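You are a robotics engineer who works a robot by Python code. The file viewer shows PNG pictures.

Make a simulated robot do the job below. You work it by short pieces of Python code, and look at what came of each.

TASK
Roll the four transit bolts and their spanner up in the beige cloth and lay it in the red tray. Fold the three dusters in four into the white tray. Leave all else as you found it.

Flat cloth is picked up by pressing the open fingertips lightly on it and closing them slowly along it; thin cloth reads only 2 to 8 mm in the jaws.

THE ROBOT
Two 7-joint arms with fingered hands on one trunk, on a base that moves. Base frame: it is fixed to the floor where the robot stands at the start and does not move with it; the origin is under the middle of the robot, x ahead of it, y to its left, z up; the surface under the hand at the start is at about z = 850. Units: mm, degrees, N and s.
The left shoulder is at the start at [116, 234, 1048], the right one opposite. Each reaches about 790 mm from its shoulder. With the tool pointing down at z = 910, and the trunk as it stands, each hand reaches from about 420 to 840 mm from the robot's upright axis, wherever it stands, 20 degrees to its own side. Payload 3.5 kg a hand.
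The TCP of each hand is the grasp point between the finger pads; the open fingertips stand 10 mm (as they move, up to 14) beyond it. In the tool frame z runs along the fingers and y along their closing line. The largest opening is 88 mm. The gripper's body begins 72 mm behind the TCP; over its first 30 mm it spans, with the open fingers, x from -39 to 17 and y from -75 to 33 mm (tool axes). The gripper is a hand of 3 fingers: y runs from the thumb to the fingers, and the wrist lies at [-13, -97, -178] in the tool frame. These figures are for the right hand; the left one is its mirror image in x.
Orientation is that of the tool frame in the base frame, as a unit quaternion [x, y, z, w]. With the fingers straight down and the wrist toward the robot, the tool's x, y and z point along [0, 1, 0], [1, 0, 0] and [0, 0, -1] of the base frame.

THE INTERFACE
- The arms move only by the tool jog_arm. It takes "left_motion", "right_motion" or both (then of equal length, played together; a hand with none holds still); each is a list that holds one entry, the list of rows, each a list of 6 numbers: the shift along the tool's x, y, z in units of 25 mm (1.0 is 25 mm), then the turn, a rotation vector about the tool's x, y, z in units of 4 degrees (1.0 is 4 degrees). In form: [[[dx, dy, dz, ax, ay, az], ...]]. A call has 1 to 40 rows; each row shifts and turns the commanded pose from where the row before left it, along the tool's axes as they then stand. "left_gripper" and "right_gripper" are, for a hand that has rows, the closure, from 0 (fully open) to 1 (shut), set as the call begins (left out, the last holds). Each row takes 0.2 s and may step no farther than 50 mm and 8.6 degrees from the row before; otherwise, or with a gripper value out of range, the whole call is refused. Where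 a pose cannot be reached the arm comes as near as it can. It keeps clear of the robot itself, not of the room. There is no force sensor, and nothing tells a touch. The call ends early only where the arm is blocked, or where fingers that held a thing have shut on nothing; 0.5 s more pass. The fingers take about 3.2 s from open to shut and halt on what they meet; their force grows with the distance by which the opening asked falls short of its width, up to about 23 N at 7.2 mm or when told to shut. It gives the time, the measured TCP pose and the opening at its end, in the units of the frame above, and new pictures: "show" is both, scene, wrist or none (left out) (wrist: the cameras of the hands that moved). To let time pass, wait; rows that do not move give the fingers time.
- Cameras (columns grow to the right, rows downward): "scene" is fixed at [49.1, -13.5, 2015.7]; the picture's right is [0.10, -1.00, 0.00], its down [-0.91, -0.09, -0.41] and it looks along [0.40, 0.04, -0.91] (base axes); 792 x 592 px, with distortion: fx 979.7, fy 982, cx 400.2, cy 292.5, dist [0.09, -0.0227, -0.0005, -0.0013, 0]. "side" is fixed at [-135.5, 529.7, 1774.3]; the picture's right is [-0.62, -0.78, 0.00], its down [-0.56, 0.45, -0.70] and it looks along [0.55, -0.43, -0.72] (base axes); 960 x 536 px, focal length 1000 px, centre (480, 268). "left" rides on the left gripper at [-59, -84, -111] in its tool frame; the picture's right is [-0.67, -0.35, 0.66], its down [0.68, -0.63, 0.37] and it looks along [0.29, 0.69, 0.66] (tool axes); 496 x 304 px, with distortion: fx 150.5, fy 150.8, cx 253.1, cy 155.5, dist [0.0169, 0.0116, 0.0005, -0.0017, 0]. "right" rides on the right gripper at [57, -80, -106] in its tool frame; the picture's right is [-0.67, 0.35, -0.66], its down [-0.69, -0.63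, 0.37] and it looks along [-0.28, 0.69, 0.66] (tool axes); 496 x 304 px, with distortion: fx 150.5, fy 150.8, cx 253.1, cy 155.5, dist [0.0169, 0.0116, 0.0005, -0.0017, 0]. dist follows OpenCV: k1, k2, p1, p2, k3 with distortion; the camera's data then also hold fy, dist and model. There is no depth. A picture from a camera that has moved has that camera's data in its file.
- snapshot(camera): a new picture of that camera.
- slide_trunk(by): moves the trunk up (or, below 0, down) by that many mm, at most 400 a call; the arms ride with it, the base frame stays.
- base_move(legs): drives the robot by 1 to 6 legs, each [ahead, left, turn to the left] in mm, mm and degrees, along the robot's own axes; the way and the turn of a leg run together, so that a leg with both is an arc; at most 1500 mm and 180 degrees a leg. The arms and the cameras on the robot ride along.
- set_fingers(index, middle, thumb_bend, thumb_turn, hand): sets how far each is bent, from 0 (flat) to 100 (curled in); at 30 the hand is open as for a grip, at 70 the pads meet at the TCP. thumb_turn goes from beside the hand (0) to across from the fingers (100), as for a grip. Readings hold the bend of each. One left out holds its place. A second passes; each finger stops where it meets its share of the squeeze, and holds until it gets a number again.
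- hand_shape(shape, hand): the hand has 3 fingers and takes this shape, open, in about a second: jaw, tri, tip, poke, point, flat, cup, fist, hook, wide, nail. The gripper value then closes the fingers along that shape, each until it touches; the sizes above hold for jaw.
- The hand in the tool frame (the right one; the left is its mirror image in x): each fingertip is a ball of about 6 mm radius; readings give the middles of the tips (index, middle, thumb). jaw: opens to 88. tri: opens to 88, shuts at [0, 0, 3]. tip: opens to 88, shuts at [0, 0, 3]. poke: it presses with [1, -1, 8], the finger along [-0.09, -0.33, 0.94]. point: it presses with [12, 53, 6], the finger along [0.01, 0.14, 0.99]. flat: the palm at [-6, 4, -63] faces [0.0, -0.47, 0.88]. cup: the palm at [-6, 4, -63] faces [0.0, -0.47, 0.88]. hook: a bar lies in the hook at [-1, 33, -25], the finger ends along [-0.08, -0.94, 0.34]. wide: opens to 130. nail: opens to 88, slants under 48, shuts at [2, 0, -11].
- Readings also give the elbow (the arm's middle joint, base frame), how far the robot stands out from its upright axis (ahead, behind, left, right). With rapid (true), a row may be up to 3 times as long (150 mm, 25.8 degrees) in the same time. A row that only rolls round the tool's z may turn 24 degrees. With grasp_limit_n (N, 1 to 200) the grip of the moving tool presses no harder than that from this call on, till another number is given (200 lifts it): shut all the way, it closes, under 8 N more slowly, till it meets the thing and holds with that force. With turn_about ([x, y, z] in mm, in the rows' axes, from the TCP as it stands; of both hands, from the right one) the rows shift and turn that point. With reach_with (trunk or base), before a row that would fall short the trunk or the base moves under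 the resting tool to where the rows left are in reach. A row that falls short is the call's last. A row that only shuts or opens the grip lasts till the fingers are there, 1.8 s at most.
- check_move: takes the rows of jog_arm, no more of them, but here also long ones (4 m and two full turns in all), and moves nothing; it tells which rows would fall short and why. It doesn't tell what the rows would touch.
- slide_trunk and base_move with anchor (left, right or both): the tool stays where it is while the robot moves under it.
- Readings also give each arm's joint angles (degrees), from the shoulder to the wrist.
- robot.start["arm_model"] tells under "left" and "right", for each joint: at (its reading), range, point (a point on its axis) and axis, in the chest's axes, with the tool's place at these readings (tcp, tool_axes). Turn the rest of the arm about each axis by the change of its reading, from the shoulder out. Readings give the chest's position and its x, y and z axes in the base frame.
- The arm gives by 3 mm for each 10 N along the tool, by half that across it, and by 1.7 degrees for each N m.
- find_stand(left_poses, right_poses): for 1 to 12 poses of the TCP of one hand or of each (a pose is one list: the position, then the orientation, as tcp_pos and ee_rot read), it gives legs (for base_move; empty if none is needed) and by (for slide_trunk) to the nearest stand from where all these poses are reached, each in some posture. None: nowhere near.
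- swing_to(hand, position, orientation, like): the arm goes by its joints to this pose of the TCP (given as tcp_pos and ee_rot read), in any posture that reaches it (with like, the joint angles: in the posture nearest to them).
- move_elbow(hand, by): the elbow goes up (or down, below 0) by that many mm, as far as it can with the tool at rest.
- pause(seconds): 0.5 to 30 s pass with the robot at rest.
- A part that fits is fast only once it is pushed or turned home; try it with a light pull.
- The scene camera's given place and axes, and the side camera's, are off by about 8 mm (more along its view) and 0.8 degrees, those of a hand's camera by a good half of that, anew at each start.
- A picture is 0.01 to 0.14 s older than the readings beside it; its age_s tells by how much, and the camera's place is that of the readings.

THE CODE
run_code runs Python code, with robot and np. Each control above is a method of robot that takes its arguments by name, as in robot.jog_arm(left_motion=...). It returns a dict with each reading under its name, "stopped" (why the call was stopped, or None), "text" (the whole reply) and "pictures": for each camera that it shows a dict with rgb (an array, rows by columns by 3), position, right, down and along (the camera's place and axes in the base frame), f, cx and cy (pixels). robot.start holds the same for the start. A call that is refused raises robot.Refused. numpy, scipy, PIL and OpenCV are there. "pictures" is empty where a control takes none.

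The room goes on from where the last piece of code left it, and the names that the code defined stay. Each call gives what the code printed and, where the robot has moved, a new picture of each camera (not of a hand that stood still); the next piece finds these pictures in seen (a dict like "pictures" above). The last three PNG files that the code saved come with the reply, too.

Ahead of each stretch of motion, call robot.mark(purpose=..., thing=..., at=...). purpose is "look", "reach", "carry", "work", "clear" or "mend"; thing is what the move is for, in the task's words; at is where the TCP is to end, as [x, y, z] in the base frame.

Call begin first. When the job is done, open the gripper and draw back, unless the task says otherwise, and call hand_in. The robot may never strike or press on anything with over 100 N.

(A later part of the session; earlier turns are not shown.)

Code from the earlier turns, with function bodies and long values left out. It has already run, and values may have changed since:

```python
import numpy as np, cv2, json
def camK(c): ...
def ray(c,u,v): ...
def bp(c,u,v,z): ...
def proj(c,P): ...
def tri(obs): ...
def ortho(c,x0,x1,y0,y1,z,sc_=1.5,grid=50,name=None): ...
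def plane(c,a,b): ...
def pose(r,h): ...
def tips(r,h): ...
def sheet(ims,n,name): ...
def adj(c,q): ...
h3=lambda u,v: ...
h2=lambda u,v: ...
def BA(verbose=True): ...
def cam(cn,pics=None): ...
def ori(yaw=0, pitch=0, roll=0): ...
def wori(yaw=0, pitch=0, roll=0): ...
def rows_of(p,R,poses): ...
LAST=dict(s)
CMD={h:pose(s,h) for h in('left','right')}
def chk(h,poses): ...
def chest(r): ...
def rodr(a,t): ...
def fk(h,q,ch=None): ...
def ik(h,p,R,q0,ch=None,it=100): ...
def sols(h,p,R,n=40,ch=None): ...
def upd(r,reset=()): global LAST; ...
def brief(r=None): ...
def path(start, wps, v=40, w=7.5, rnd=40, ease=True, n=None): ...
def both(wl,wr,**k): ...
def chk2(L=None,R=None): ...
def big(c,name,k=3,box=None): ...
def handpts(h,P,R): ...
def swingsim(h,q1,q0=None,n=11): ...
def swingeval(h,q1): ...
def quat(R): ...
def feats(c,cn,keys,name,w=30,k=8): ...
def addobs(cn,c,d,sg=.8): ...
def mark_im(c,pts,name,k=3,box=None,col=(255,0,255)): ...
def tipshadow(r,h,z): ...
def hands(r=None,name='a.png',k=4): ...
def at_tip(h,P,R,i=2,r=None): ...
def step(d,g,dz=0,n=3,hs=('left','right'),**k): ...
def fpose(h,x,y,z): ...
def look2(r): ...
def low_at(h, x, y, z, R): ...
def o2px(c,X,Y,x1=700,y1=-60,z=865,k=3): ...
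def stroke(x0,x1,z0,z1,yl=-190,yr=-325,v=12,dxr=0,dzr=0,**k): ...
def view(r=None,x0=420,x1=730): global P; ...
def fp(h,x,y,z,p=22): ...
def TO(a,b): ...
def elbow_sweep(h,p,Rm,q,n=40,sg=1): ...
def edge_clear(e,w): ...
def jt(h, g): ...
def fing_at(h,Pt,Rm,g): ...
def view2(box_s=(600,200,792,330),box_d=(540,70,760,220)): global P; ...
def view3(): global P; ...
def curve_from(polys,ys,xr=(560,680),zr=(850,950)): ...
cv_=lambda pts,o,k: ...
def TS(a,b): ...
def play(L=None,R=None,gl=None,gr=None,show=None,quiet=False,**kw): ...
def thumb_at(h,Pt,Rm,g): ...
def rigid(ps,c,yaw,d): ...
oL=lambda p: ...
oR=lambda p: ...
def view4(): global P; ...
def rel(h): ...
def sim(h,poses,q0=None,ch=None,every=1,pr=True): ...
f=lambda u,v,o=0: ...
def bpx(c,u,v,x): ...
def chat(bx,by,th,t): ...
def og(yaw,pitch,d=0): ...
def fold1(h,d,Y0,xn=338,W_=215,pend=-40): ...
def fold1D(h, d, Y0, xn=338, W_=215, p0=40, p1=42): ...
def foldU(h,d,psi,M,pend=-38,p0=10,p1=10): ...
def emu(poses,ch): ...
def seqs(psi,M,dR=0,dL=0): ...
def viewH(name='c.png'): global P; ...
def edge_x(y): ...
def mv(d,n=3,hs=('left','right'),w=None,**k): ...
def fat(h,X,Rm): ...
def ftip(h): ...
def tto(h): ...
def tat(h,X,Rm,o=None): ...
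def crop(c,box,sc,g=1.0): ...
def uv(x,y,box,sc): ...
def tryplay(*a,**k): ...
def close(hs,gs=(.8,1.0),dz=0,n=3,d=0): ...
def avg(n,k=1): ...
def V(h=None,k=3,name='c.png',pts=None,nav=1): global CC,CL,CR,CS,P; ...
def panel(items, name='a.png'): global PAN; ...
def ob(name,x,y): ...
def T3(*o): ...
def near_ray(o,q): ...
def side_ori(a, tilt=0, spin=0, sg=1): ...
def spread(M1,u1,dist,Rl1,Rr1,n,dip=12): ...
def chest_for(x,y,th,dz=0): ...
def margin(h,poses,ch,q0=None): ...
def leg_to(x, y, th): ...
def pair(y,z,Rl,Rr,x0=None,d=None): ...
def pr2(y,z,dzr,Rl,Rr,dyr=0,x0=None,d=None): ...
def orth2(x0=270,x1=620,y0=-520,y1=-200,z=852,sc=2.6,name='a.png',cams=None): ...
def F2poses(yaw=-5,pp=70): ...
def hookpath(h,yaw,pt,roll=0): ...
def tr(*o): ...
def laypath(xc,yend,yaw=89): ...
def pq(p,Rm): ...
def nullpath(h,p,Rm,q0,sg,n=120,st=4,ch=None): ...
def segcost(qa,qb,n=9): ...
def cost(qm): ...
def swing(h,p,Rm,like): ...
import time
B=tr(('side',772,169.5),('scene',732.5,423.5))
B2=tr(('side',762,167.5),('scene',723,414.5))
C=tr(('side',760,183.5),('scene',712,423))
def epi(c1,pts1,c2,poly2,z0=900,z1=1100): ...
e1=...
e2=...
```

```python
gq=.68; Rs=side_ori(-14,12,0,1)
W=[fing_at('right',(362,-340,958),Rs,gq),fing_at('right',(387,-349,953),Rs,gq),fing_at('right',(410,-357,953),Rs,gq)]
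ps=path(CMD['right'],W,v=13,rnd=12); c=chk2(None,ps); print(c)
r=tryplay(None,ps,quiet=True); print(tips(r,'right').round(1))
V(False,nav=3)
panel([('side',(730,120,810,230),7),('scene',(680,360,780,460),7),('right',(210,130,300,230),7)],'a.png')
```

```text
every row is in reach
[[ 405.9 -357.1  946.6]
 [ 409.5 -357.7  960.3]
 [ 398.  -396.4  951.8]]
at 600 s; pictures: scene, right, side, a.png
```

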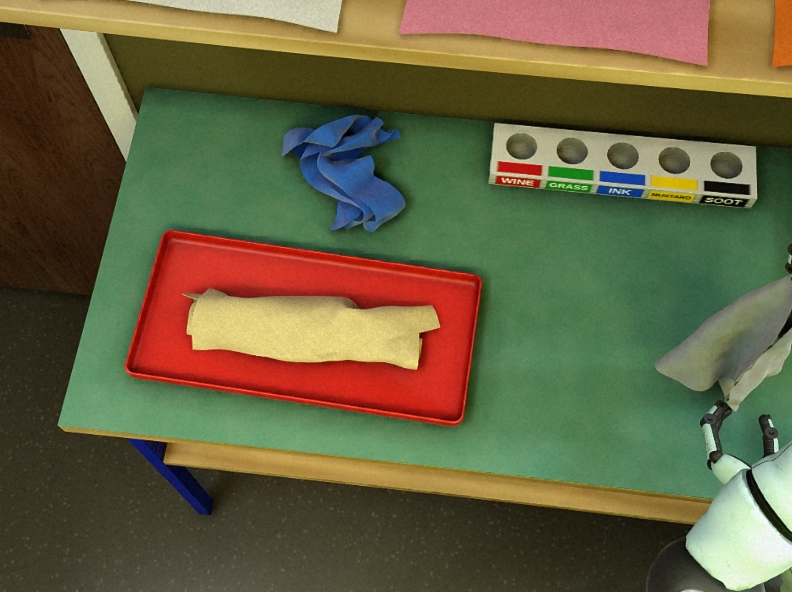

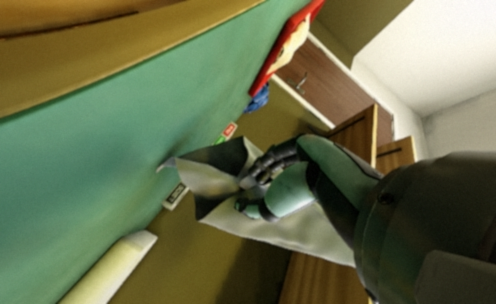

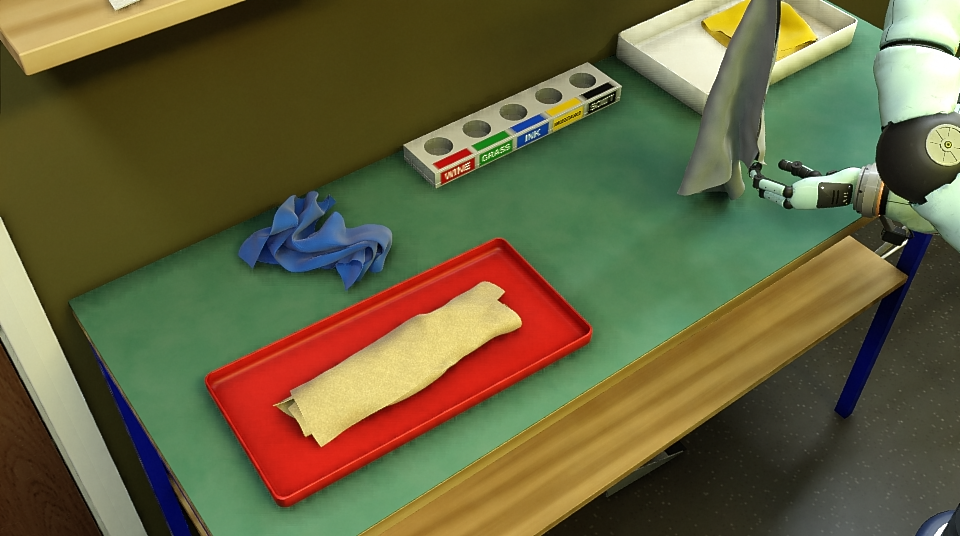

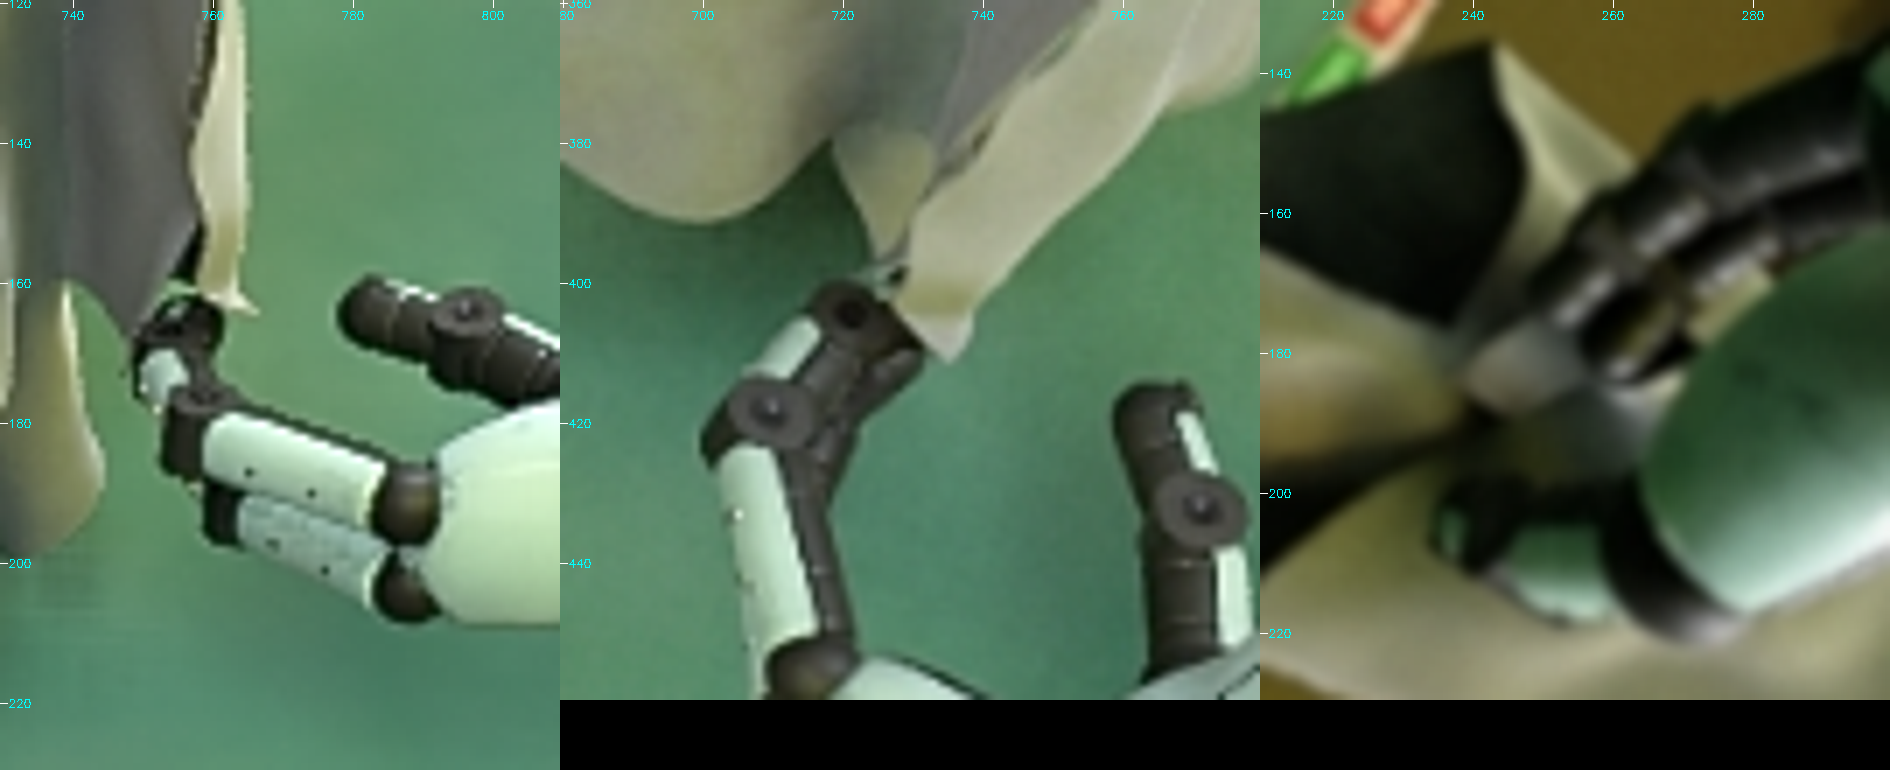

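```python
print('B tip'); B=tr(('side',766.5,164),('scene',735.3,411.3)); print(proj(CR,B))
print('B kink'); B2=tr(('side',758.5,161),('scene',727,403)); print(proj(CR,B2))
print('C tip'); C=tr(('side',749,169),('scene',727,397)); print(proj(CR,C))
print('B edge'); e1=epi(CS,[(758,152),(756.7,143),(758.5,133)],CC,[(727,403),(729,398),(729,390),(739,381),(744,373),(752,366)])
T=tips(LAST,'right'); print(proj(CC,T).round(1),proj(CS,T).round(1))
e4=epi(CC,[(738,404),(746,394),(756,384),(766,374)],CR,[(239,183),(245,189),(238,192),(225,200),(210,212),(195,222)],880,1010)
```

```text
B tip
[ 398.9 -358.6  969.7] [0.2 0.2]
[[271.2 181.5]]
B kink
[ 405.2 -348.2  976. ] [0.2 0.2]
[[276.  178.3]]
C tip
[ 421.9 -357.9  947. ] [0.3 0.3]
[[247.4 174.2]]
B edge
(758, 152) [ 407.8 -346.5  989.5] 0.2 R px [[284. 184.]]
(756.7, 143) [ 409.7 -341.5 1005. ] 0.2 R px [[294. 188.]]
(758.5, 133) [ 412.4 -344.2 1017.5] 0.1 R px [[299. 195.]]
[[727.  411. ]
 [731.2 404.4]
 [765.1 419.7]] [[757.9 175.7]
 [758.2 165.9]
 [783.6 163.6]]
(738, 404) [ 416.9 -371.4  941.5] 3.2 R px [[240. 180.]]
(746, 394) [ 426.1 -377.5  951.5] 0.1 R px [[241. 190.]]
(756, 384) [ 441.7 -391.9  944. ] 0.1 R px [[226. 199.]]
(766, 374) [ 456.2 -405.3  940. ] 0.2 R px [[215. 208.]]
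at 600 s; pictures: none, as the robot has not moved
```

```python
Rs=side_ori(-22,12,0,1)
W=[fing_at('right',(419,-355,955),side_ori(-17,12,0,1),gq),fing_at('right',(423,-356,970),side_ori(-20,12,0,1),gq),fing_at('right',(424,-360,983),Rs,gq)]
ps=path(CMD['right'],W,v=8,rnd=6); c=chk2(None,ps); print(c)
r=tryplay(None,ps,quiet=True); print(tips(r,'right').round(1))
V(False,nav=3)
panel([('side',(730,110,810,220),7),('scene',(680,350,780,450),7),('right',(210,130,300,230),7)],'a.png')
```

```text
every row is in reach
[[ 420.3 -359.2  976.6]
 [ 423.7 -360.3  990.4]
 [ 406.9 -397.   982. ]]
at 602 s; pictures: scene, right, side, a.png
```

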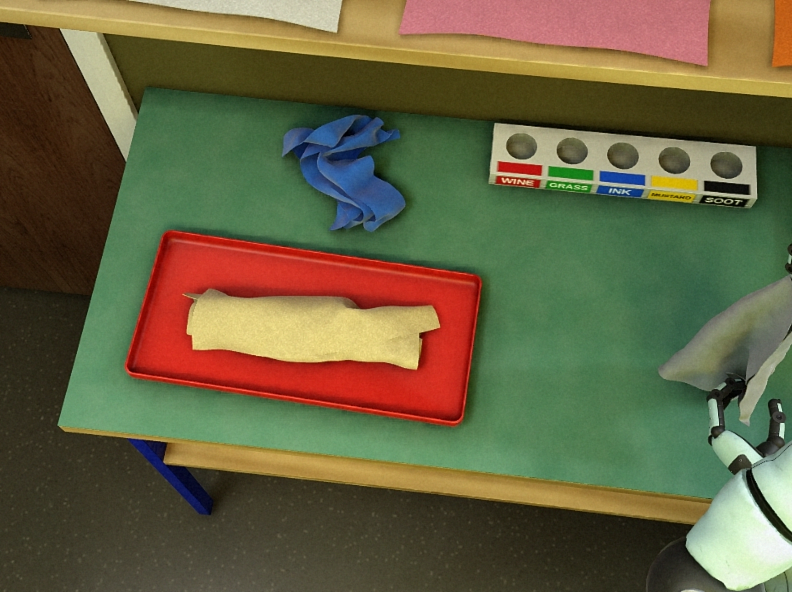

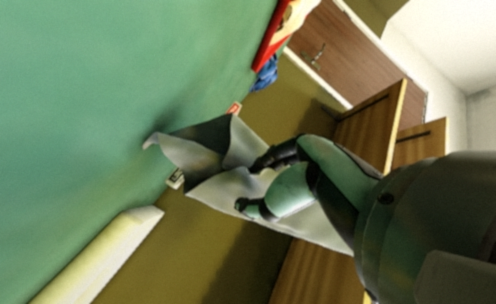

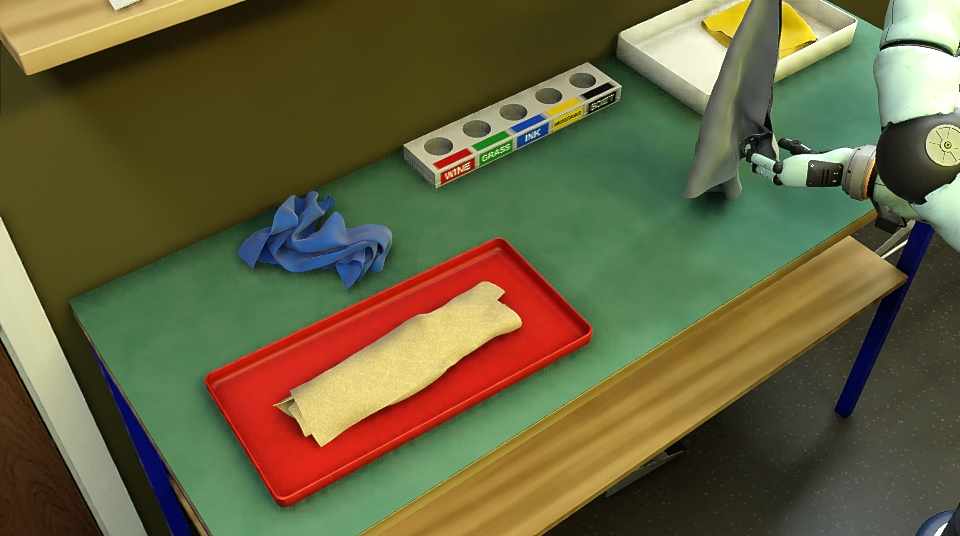

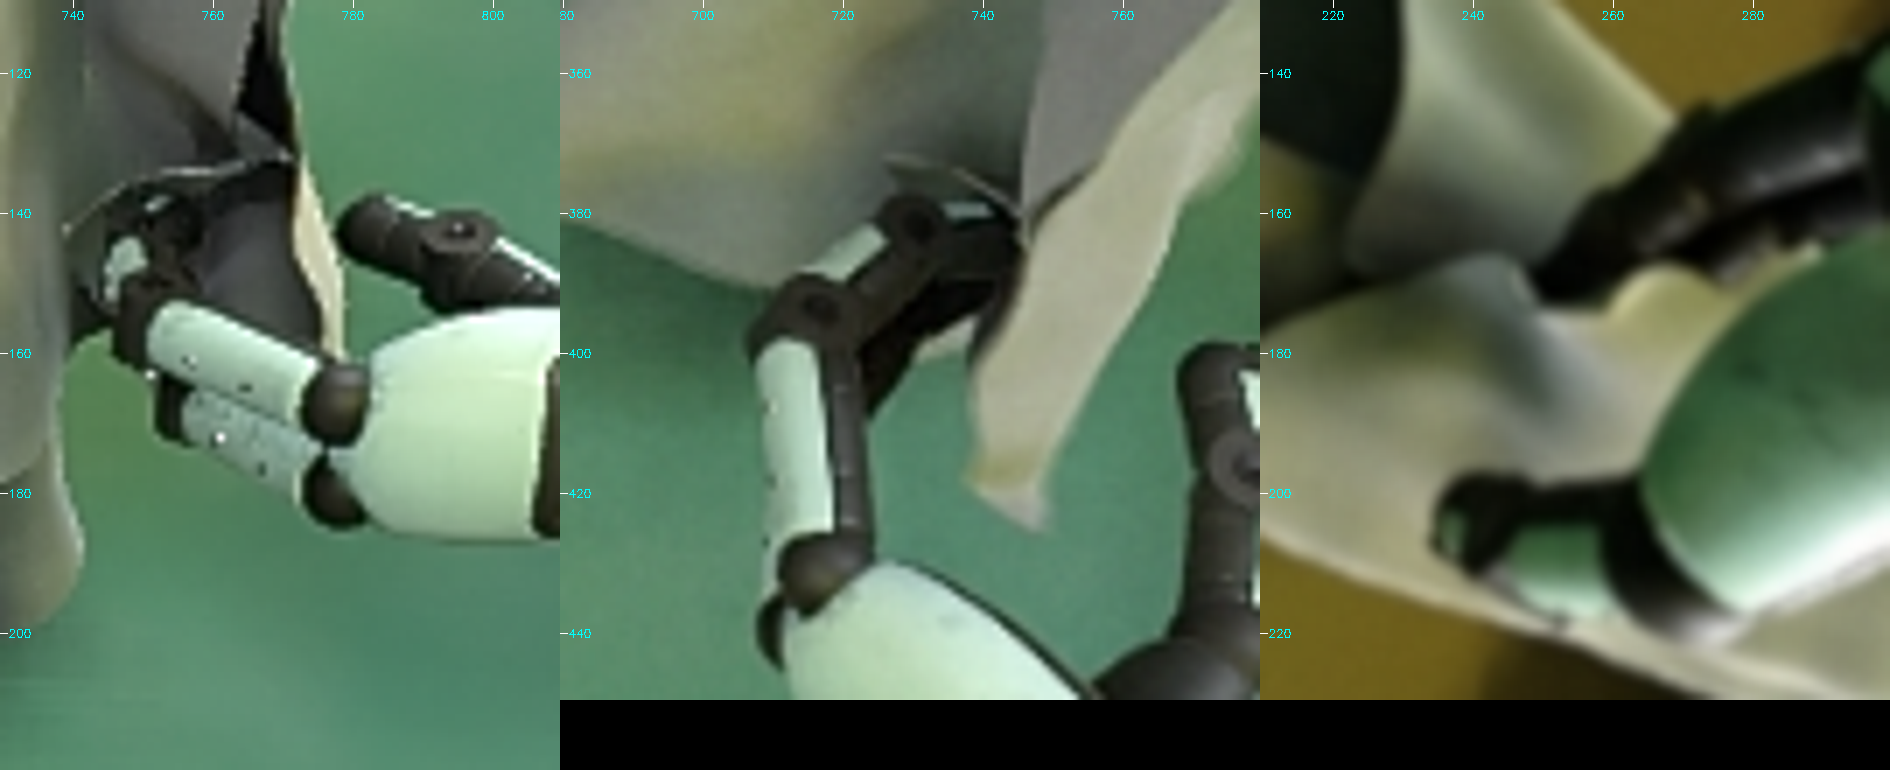

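```python
print(bp(CC,748.5,425,970).round(1),bp(CC,738,419,975).round(1))
e1=epi(CS,[(775.5,155),(772,146),(772,135)],CC,[(738,419),(739,405),(741,396),(746,387),(747,381),(756,373)])
e4=epi(CC,[(750,412),(757,399),(764,387)],CR,[(265,190),(255,185),(243,166),(235,168),(222,172),(210,178),(190,190)],900,1000)
```

```text
[ 384.4 -371.8  970. ] [ 388.6 -359.3  975. ]
(775.5, 155) [ 387.1 -353.4  994.5] 0.0 R px [[282. 171.]]
(772, 146) [ 393.8 -351.2 1005.5] 0.2 R px [[288. 176.]]
(772, 135) [ 395.  -346.6 1024. ] 0.1 R px [[303. 183.]]
(750, 412) [ 405.6 -380.8  951. ] 0.2 R px [[226. 171.]]
(757, 399) [ 424.3 -392.3  943. ] 0.2 R px [[210. 178.]]
(764, 387) [ 441.  -402.7  938. ] 0.3 R px [[199. 185.]]
at 602 s; pictures: none, as the robot has not moved
```

```python
Rs=side_ori(-27,12,0,1)
ps=path(CMD['right'],[(np.array([402,-369,982.]),Rs)],n=4,ease=False)
r=tryplay(None,ps,gr=.8,quiet=True)
r=close(('right',),gs=(1.0,),n=3)
V(False,nav=3)
panel([('side',(730,110,810,220),7),('scene',(680,350,780,450),7),('right',(210,130,300,230),7)],'a.png')
```

```text
1.0 right w 0.0 [[402.6, -369.3, 974.9], [405.3, -371.8, 990.3], [400.5, -374.2, 981.8]]
at 606 s; pictures: scene, right, side, a.png
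```

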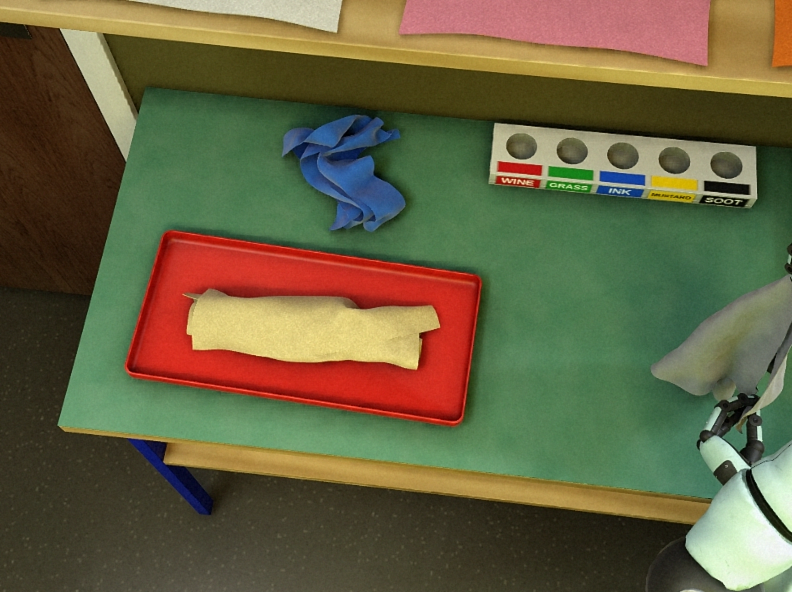

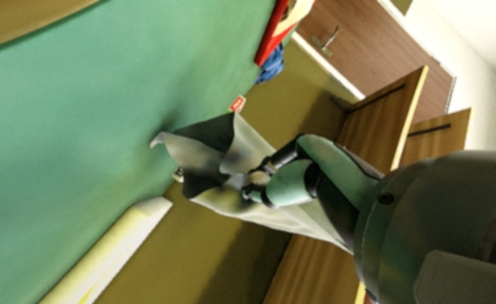

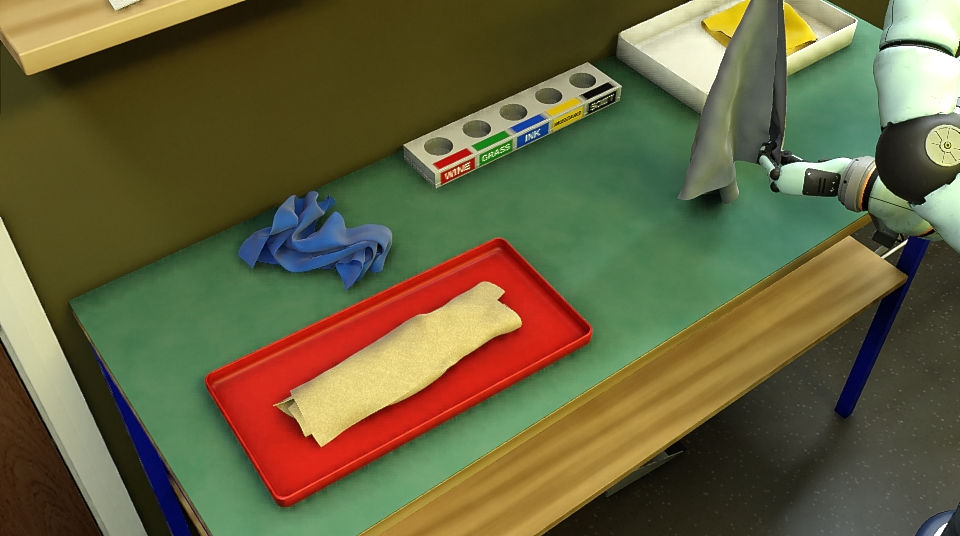

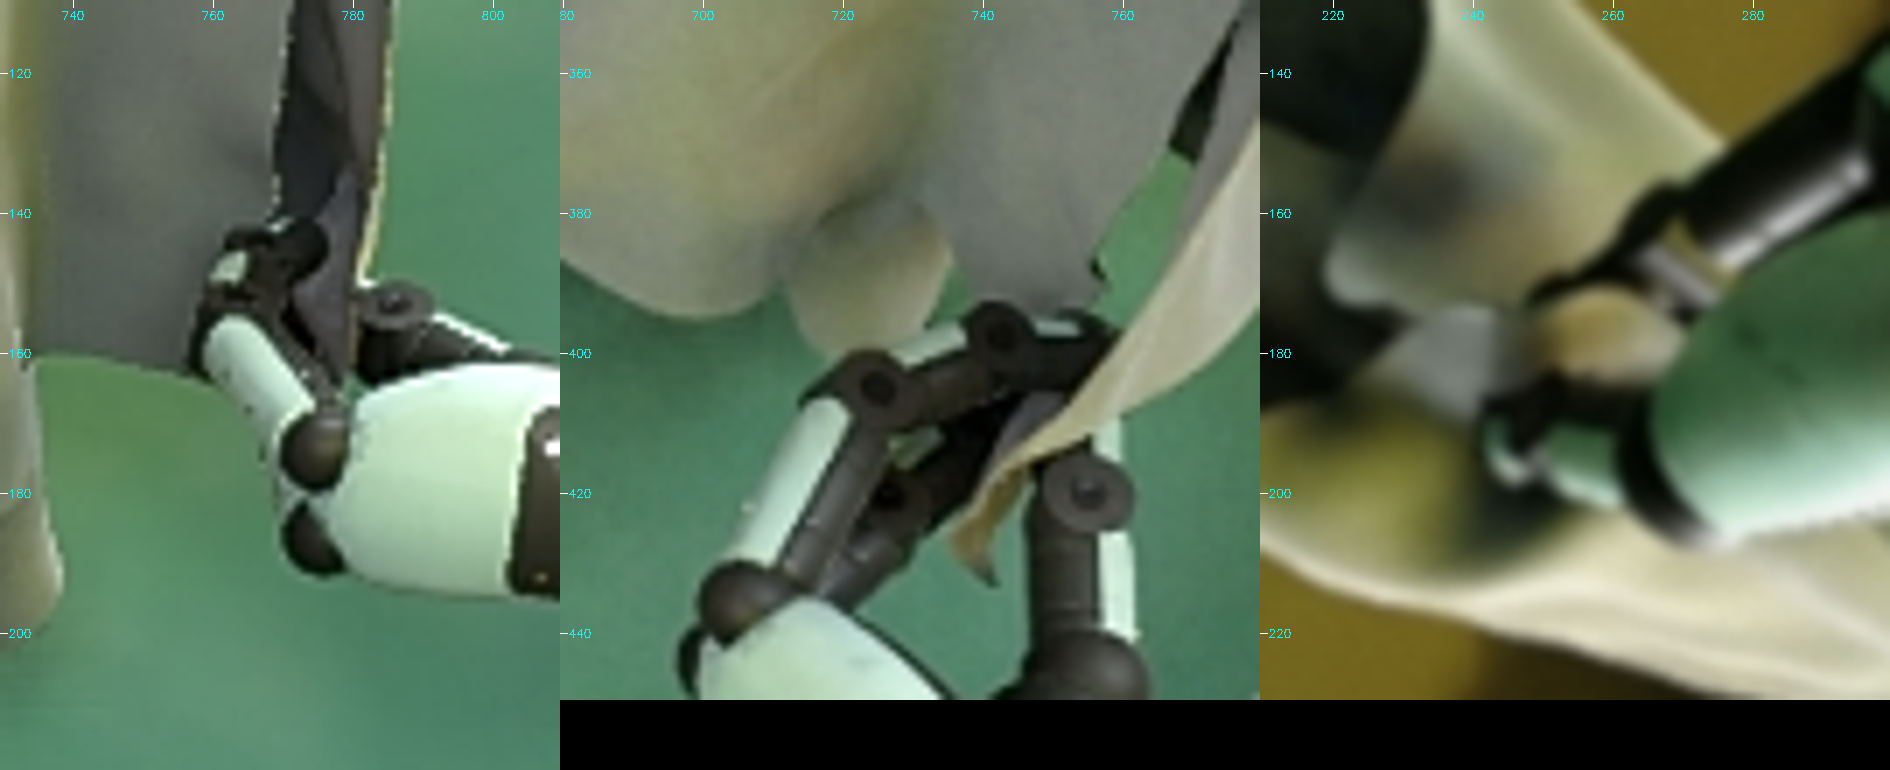

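```python
XR,XL=314,554
RlF,RrF=ori(-45,10),ori(45,10)
f1=[(-270,1145),(-440,997),(-400,930),(-335,865)]
def poses1(x,Rm): return path((np.array([x,f1[0][0],f1[0][1]],float),Rm),[(np.array([x,y,z],float),Rm) for y,z in f1[1:]],v=60,ease=False)
def fold2poses(yaw,yc=-385):
    return [(np.array([300,yc,815.]),ori(yaw,108)),(np.array([335,yc,818.]),ori(yaw,108)),(np.array([308,yc,850.]),ori(yaw,100)),(np.array([224,yc,964.]),ori(yaw*.7,60)),(np.array([275,yc,990.]),ori(yaw*.4,25)),(np.array([350,yc,968.]),ori(0,-10)),(np.array([416,yc,870.]),ori(0,-42))]
qL0=[80,75,-39,97,110,-68,21]; qR0=[84,74,-42,104,119,-82,27]
for b in [(-162,-574,12),(-185,-490,3),(-150,-480,-5),(-140,-450,-10),(-160,-420,-15),(-185,-400,-15),(-185,-350,-20),(-185,-300,-20)]:
    ch=chest_for(*b)
    ml=margin('left',poses1(XL,RlF),ch,qL0); mr=margin('right',poses1(XR,RrF),ch,qR0)
    out=[]
    for h,yaw,qs in (('right',15,[60,20,-80,100,-30,-90,110]),('left',-15,[60,20,-80,100,-30,-90,110])):
        fp=fold2poses(yaw); ps=path(fp[0],fp[1:],v=50,w=12,ease=False); out.append(margin(h,[fp[0]]+ps,ch,qs))
    print(b,'f1',ml,mr,'f2 R/L',out)
```

```text
(-162, -574, 12) f1 (0, np.float64(0.125)) (27, np.float64(0.0)) f2 R/L [(0, np.float64(0.244)), (0, np.float64(0.666))]
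(-185, -490, 3) f1 (9, np.float64(0.017)) (28, np.float64(0.0)) f2 R/L [(0, np.float64(0.17)), (0, np.float64(0.506))]
(-150, -480, -5) f1 (42, np.float64(0.0)) (28, np.float64(0.0)) f2 R/L [(0, np.float64(0.212)), (0, np.float64(0.927))]
(-140, -450, -10) f1 (43, np.float64(0.0)) (28, np.float64(0.0)) f2 R/L [(0, np.float64(0.182)), (0, np.float64(1.628))]
(-160, -420, -15) f1 (44, np.float64(0.0)) (34, np.float64(0.0)) f2 R/L [(0, np.float64(0.155)), (0, np.float64(1.639))]
(-185, -400, -15) f1 (47, np.float64(0.0)) (38, np.float64(0.0)) f2 R/L [(1, np.float64(0.208)), (0, np.float64(0.459))]
(-185, -350, -20) f1 (49, np.float64(0.001)) (40, np.float64(0.0)) f2 R/L [(0, np.float64(0.23)), (0, np.float64(0.27))]
(-185, -300, -20) f1 (54, np.float64(0.0)) (37, np.float64(0.0)) f2 R/L [(0, np.float64(0.172)), (0, np.float64(0.283))]
at 606 s; pictures: none, as the robot has not moved
```

```python
robot.mark(purpose='work',thing='grey duster',at=[314,-335,865])
lg=leg_to(-170,-420,-9); print(lg)
r=upd(robot.base_move(legs=[lg]),reset=('left','right')); brief()
L,R=spread((434,-300,1150),(1,0,0),228,RlF,RrF,18,dip=15)
print(chk2(L,R))
for i in range(0,18,3):
    print(L[i][0].round(),R[i][0].round())
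ol=sim('left',L,every=3); orr=sim('right',R,every=3)
```

```text
[-3.7390849127927392, 155.53456091997063, -21.1]
t 607.9 stopped None base [-170.3, -420.5, -8.9] chest [-114.1, -428.1, 1043.0]
  left [ 486.7 -424.1 1228. ] err [0. 0. 0.] 0.0 w 0.0 q [125, 34, -46, 64, 92, -145, 116] el [251.0, -247.0, 1185.0]
  right [ 428.5 -433.4  982. ] err [0. 0. 0.] 0.0 w 0.0 q [116, 18, -87, 94, 61, -120, 63] el [205.0, -650.0, 1098.0]
every row is in reach
[ 490. -421. 1227.] [ 424. -430.  985.]
[ 510. -399. 1219.] [ 395. -407. 1010.]
[ 527. -375. 1206.] [ 370. -381. 1040.]
[ 539. -352. 1191.] [ 349. -356. 1072.]
[ 546. -328. 1173.] [ 333. -331. 1106.]
[ 548. -306. 1155.] [ 322. -307. 1140.]
  l [ 490 -421 1227] e 0.000 [ 124   34  -44   64   89 -142  111] el [ 255 -242 1179] wr [ 340 -448 1361]
  l [ 510 -399 1219] e 0.000 [ 119   39  -39   67   85 -129   92] el [ 263 -211 1163] wr [ 362 -399 1357]
  l [ 527 -375 1206] e 0.000 [ 114   43  -34   67   85 -119   74] el [ 268 -183 1146] wr [ 387 -347 1350]
  l [ 539 -352 1191] e 0.000 [ 110   46  -29   66   89 -112   57] el [ 270 -161 1130] wr [ 412 -297 1339]
  l [ 546 -328 1173] e 0.000 [ 107   48  -24   61   96 -110   40] el [ 270 -147 1118] wr [ 438 -251 1327]
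  l [ 548 -306 1155] e 0.000 [ 105   48  -19   55  103 -111   26] el [ 270 -140 1111] wr [ 461 -212 1313]
  l [ 548 -300 1150] e 0.000 [ 105   48  -18   53  106 -113   23] el [ 270 -139 1110] wr [ 468 -202 1308]
  r [ 424 -430  985] e 0.001 [ 116   18  -86   93   62 -119   63] el [ 206 -649 1098] wr [ 238 -370 1040]
  r [ 395 -407 1010] e 0.000 [ 118   19  -76   96   73 -118   65] el [ 203 -652 1114] wr [ 219 -366 1101]
  r [ 370 -381 1040] e 0.000 [ 120   20  -67   95   83 -116   66] el [ 200 -653 1130] wr [ 210 -368 1163]
  r [ 349 -356 1072] e 0.000 [ 121   20  -58   92   91 -111   67] el [ 197 -652 1141] wr [ 210 -376 1219]
  r [ 333 -331 1106] e 0.000 [ 122   19  -51   86   97 -107   66] el [ 194 -647 1148] wr [ 219 -386 1265]
  r [ 322 -307 1140] e 0.000 [ 123   17  -44   79  102 -102   65] el [ 193 -638 1152] wr [ 234 -396 1300]
  r [ 320 -300 1150] e 0.000 [ 123   16  -43   77  103 -101   65] el [ 192 -635 1153] wr [ 240 -398 1308]
at 608 s; pictures: scene, right, left, side
```

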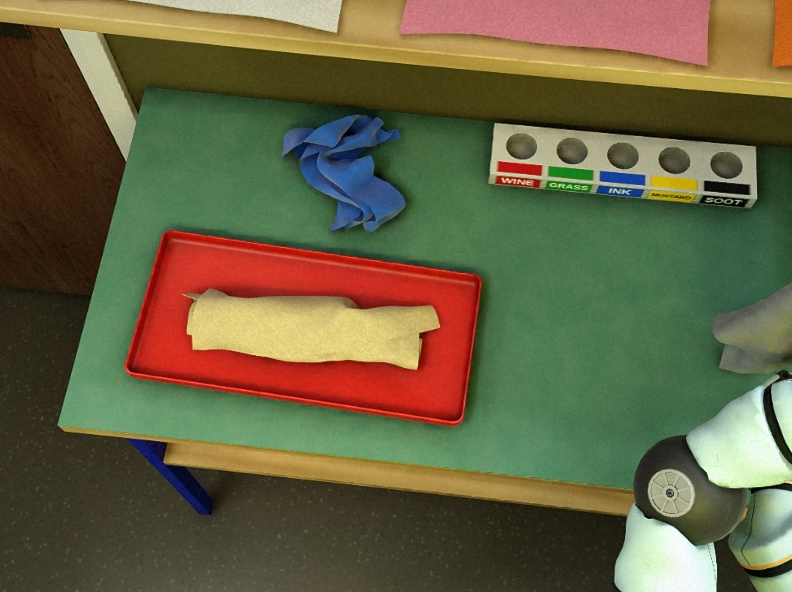

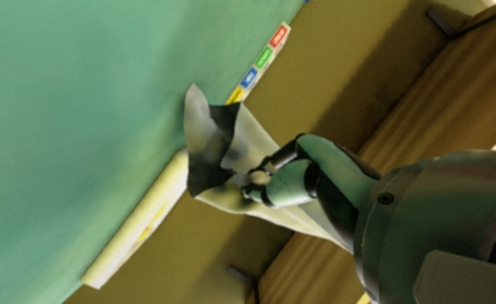

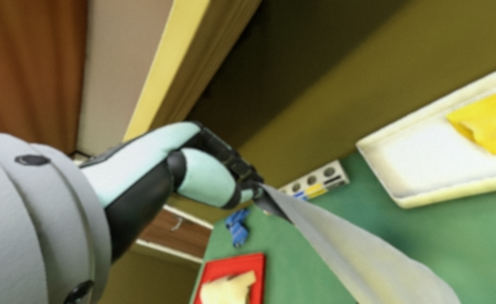

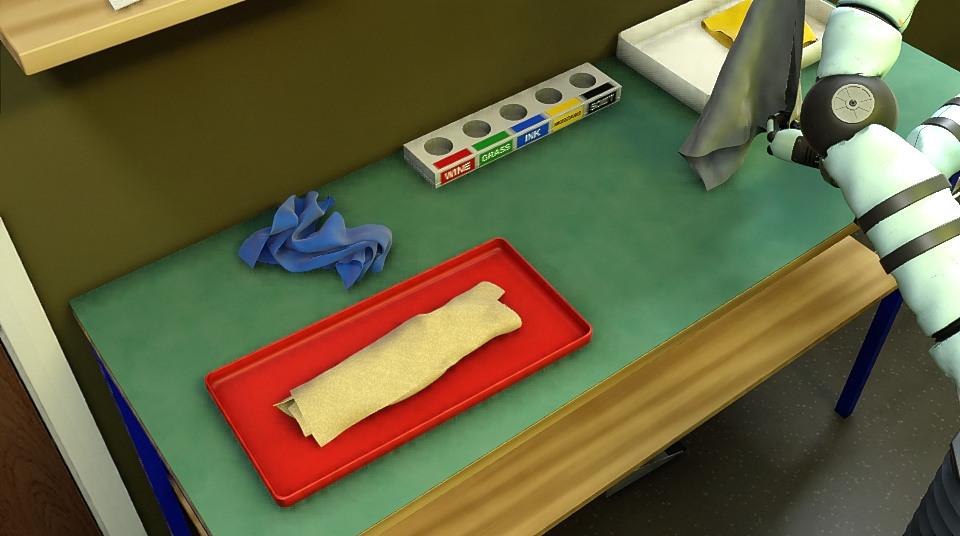

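```python
r=tryplay(L,R)
time.sleep(1.5)
V(None,nav=2)
```

```text
t 614.2 stopped None base [-170.3, -420.5, -8.9] chest [-114.1, -428.2, 1043.0]
  left [ 547.9 -301.1 1150.6] err [-0.1 -1.1  0.6] 0.1 w 0.0 q [105, 49, -18, 55, 106, -113, 24] el [268.0, -137.0, 1111.0]
  right [ 320.  -301.  1150.4] err [ 0.  -1.   0.4] 0.3 w 0.0 q [124, 17, -43, 78, 103, -101, 66] el [190.0, -638.0, 1156.0]
at 615 s; pictures: scene, right, left, side, c.png
```

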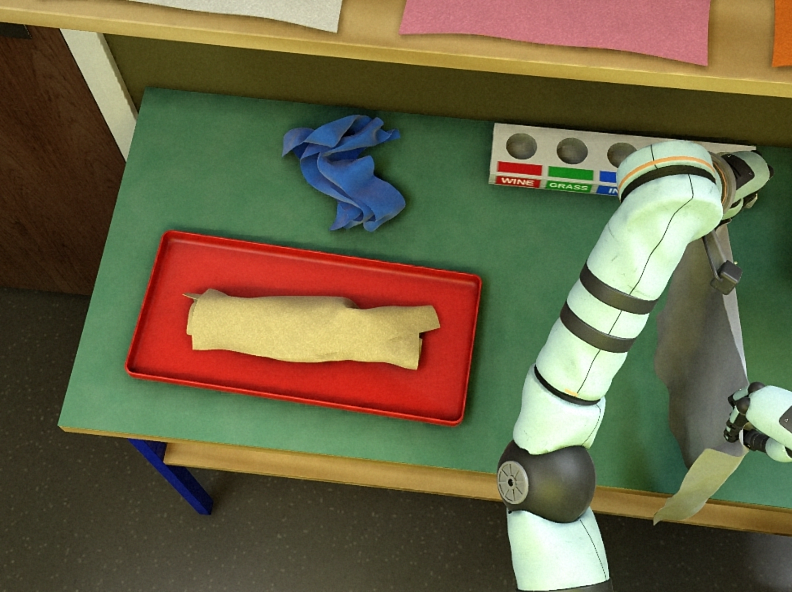

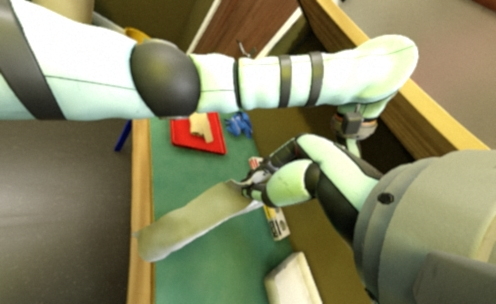

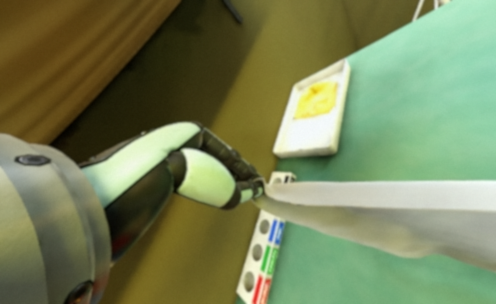

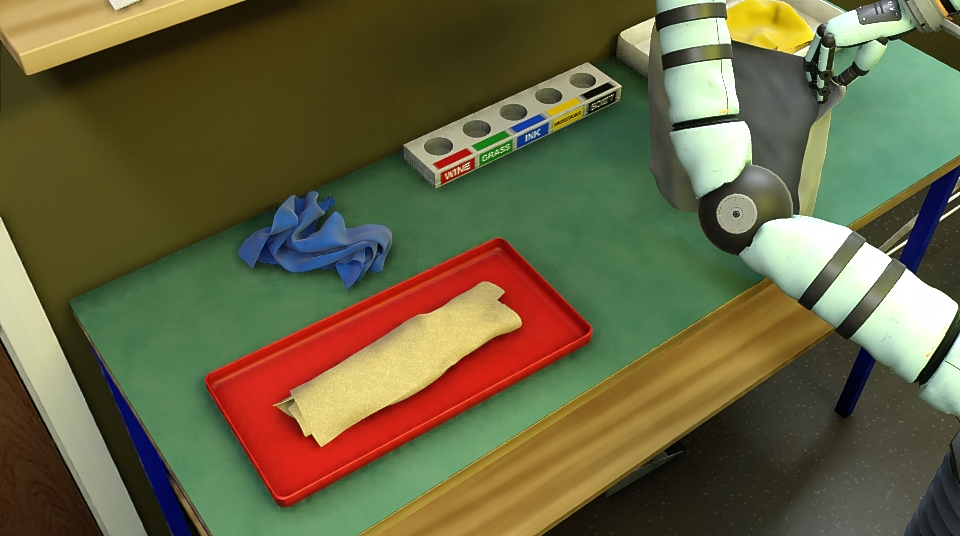

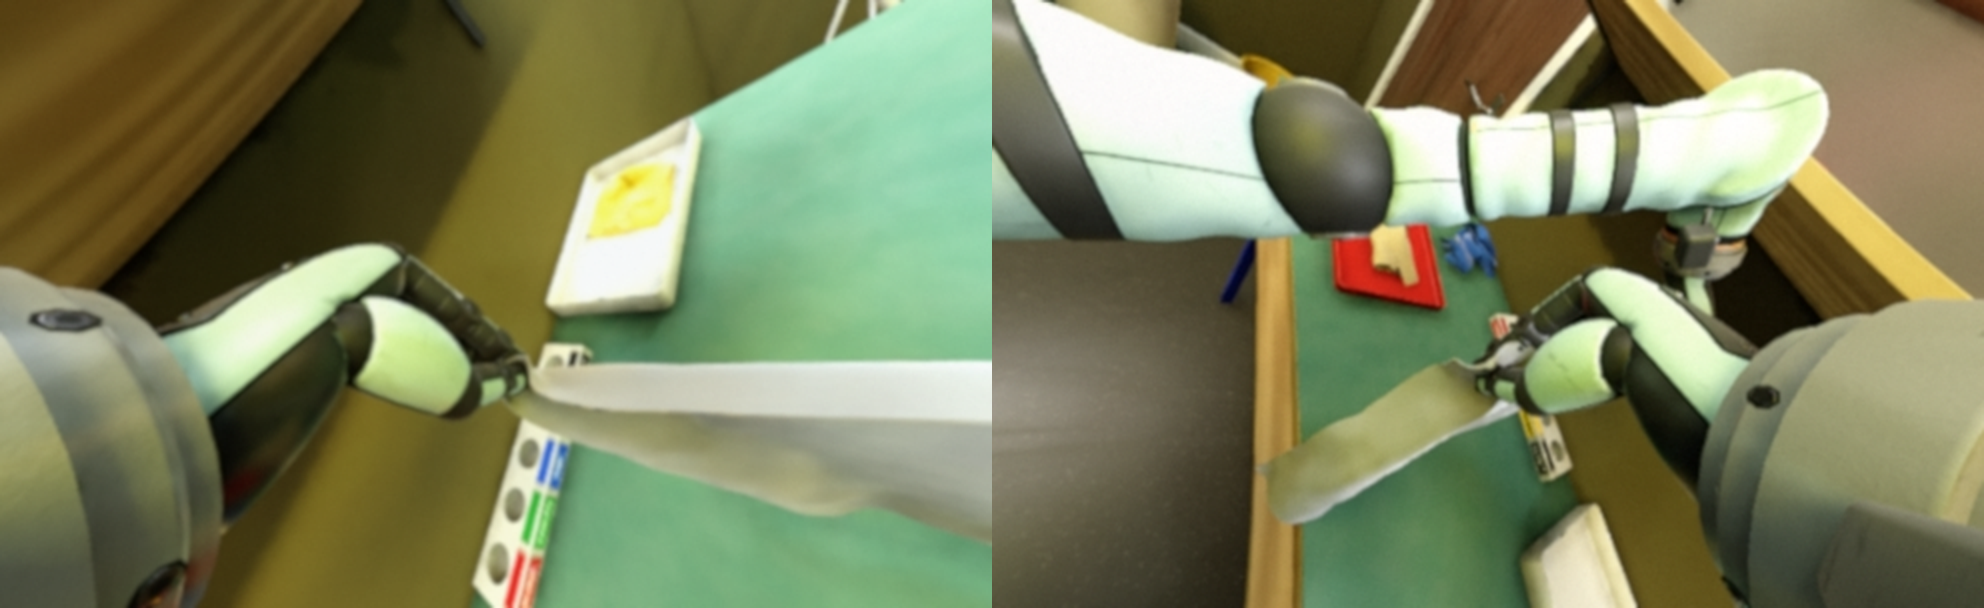

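```python
V(False,nav=3)
panel([('scene',(630,200,792,540),3),('side',(630,0,880,270),3),('right',(120,140,300,280),4)],'a.png')
tr(('scene',654,525),('right',131,235))
tr(('scene',692,516),('right',152,262))
print(bp(CC,655,365,885).round(),bp(CS,650,168,885).round())
```

```text
[ 283.1 -287.   889.5] [0.4 0.4]
[ 308.8 -337.7  873.5] [8.1 8.1]
[ 476. -294.  885.] [ 550. -318.  885.]
at 615 s; pictures: a.png
```

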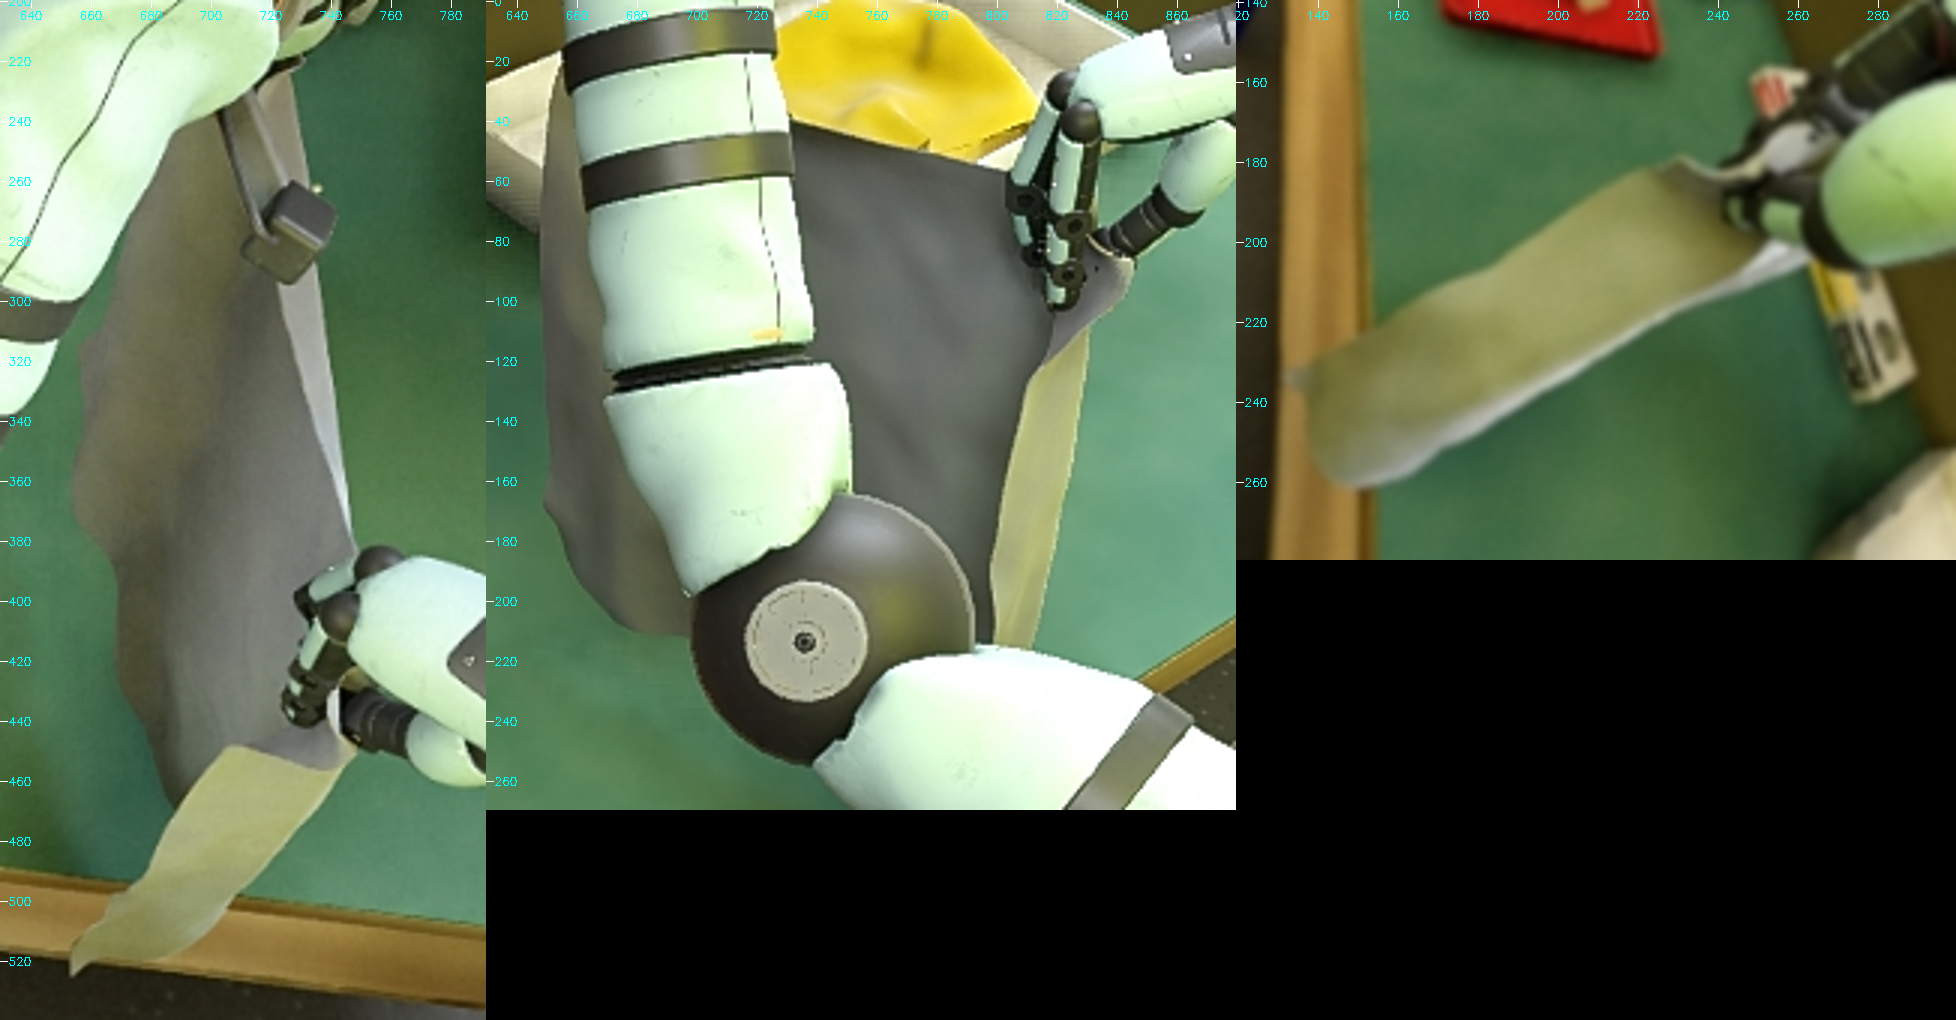

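```python
XR,XL=322,564
def pairw(ws,dl=(0,0,7)):
    return [(np.array([XL,y,z],float)+dl,RlF) for y,z in ws],[(np.array([XR,y,z],float),RrF) for y,z in ws]
wl,wr=pairw([(-268,1135),(-300,1104),(-370,1055),(-440,995)])
L,R=both(wl,wr,v=15,rnd=25); c=chk2(L,R); print(len(L),c)
if 'every row' in c: r=tryplay(L,R)
V(None,nav=2)
orth2(240,620,-500,-240,852,2.6,'a.png')
```

```text
19 every row is in reach
t 619.4 stopped None base [-170.3, -420.5, -8.9] chest [-113.8, -429.5, 1042.4]
  left [ 562.6 -442.4 1001.6] err [-1.4 -2.4 -0.4] 0.1 w 0.0 q [92, 34, -25, 64, 86, -91, 26] el [281.0, -192.0, 1019.0]
  right [ 321.6 -441.8  994.4] err [-0.4 -1.8 -0.6] 0.4 w 0.0 q [93, 38, -43, 114, 94, -94, 64] el [183.0, -790.0, 1025.0]
at 619 s; pictures: scene, right, left, side, c.png, a.png
```

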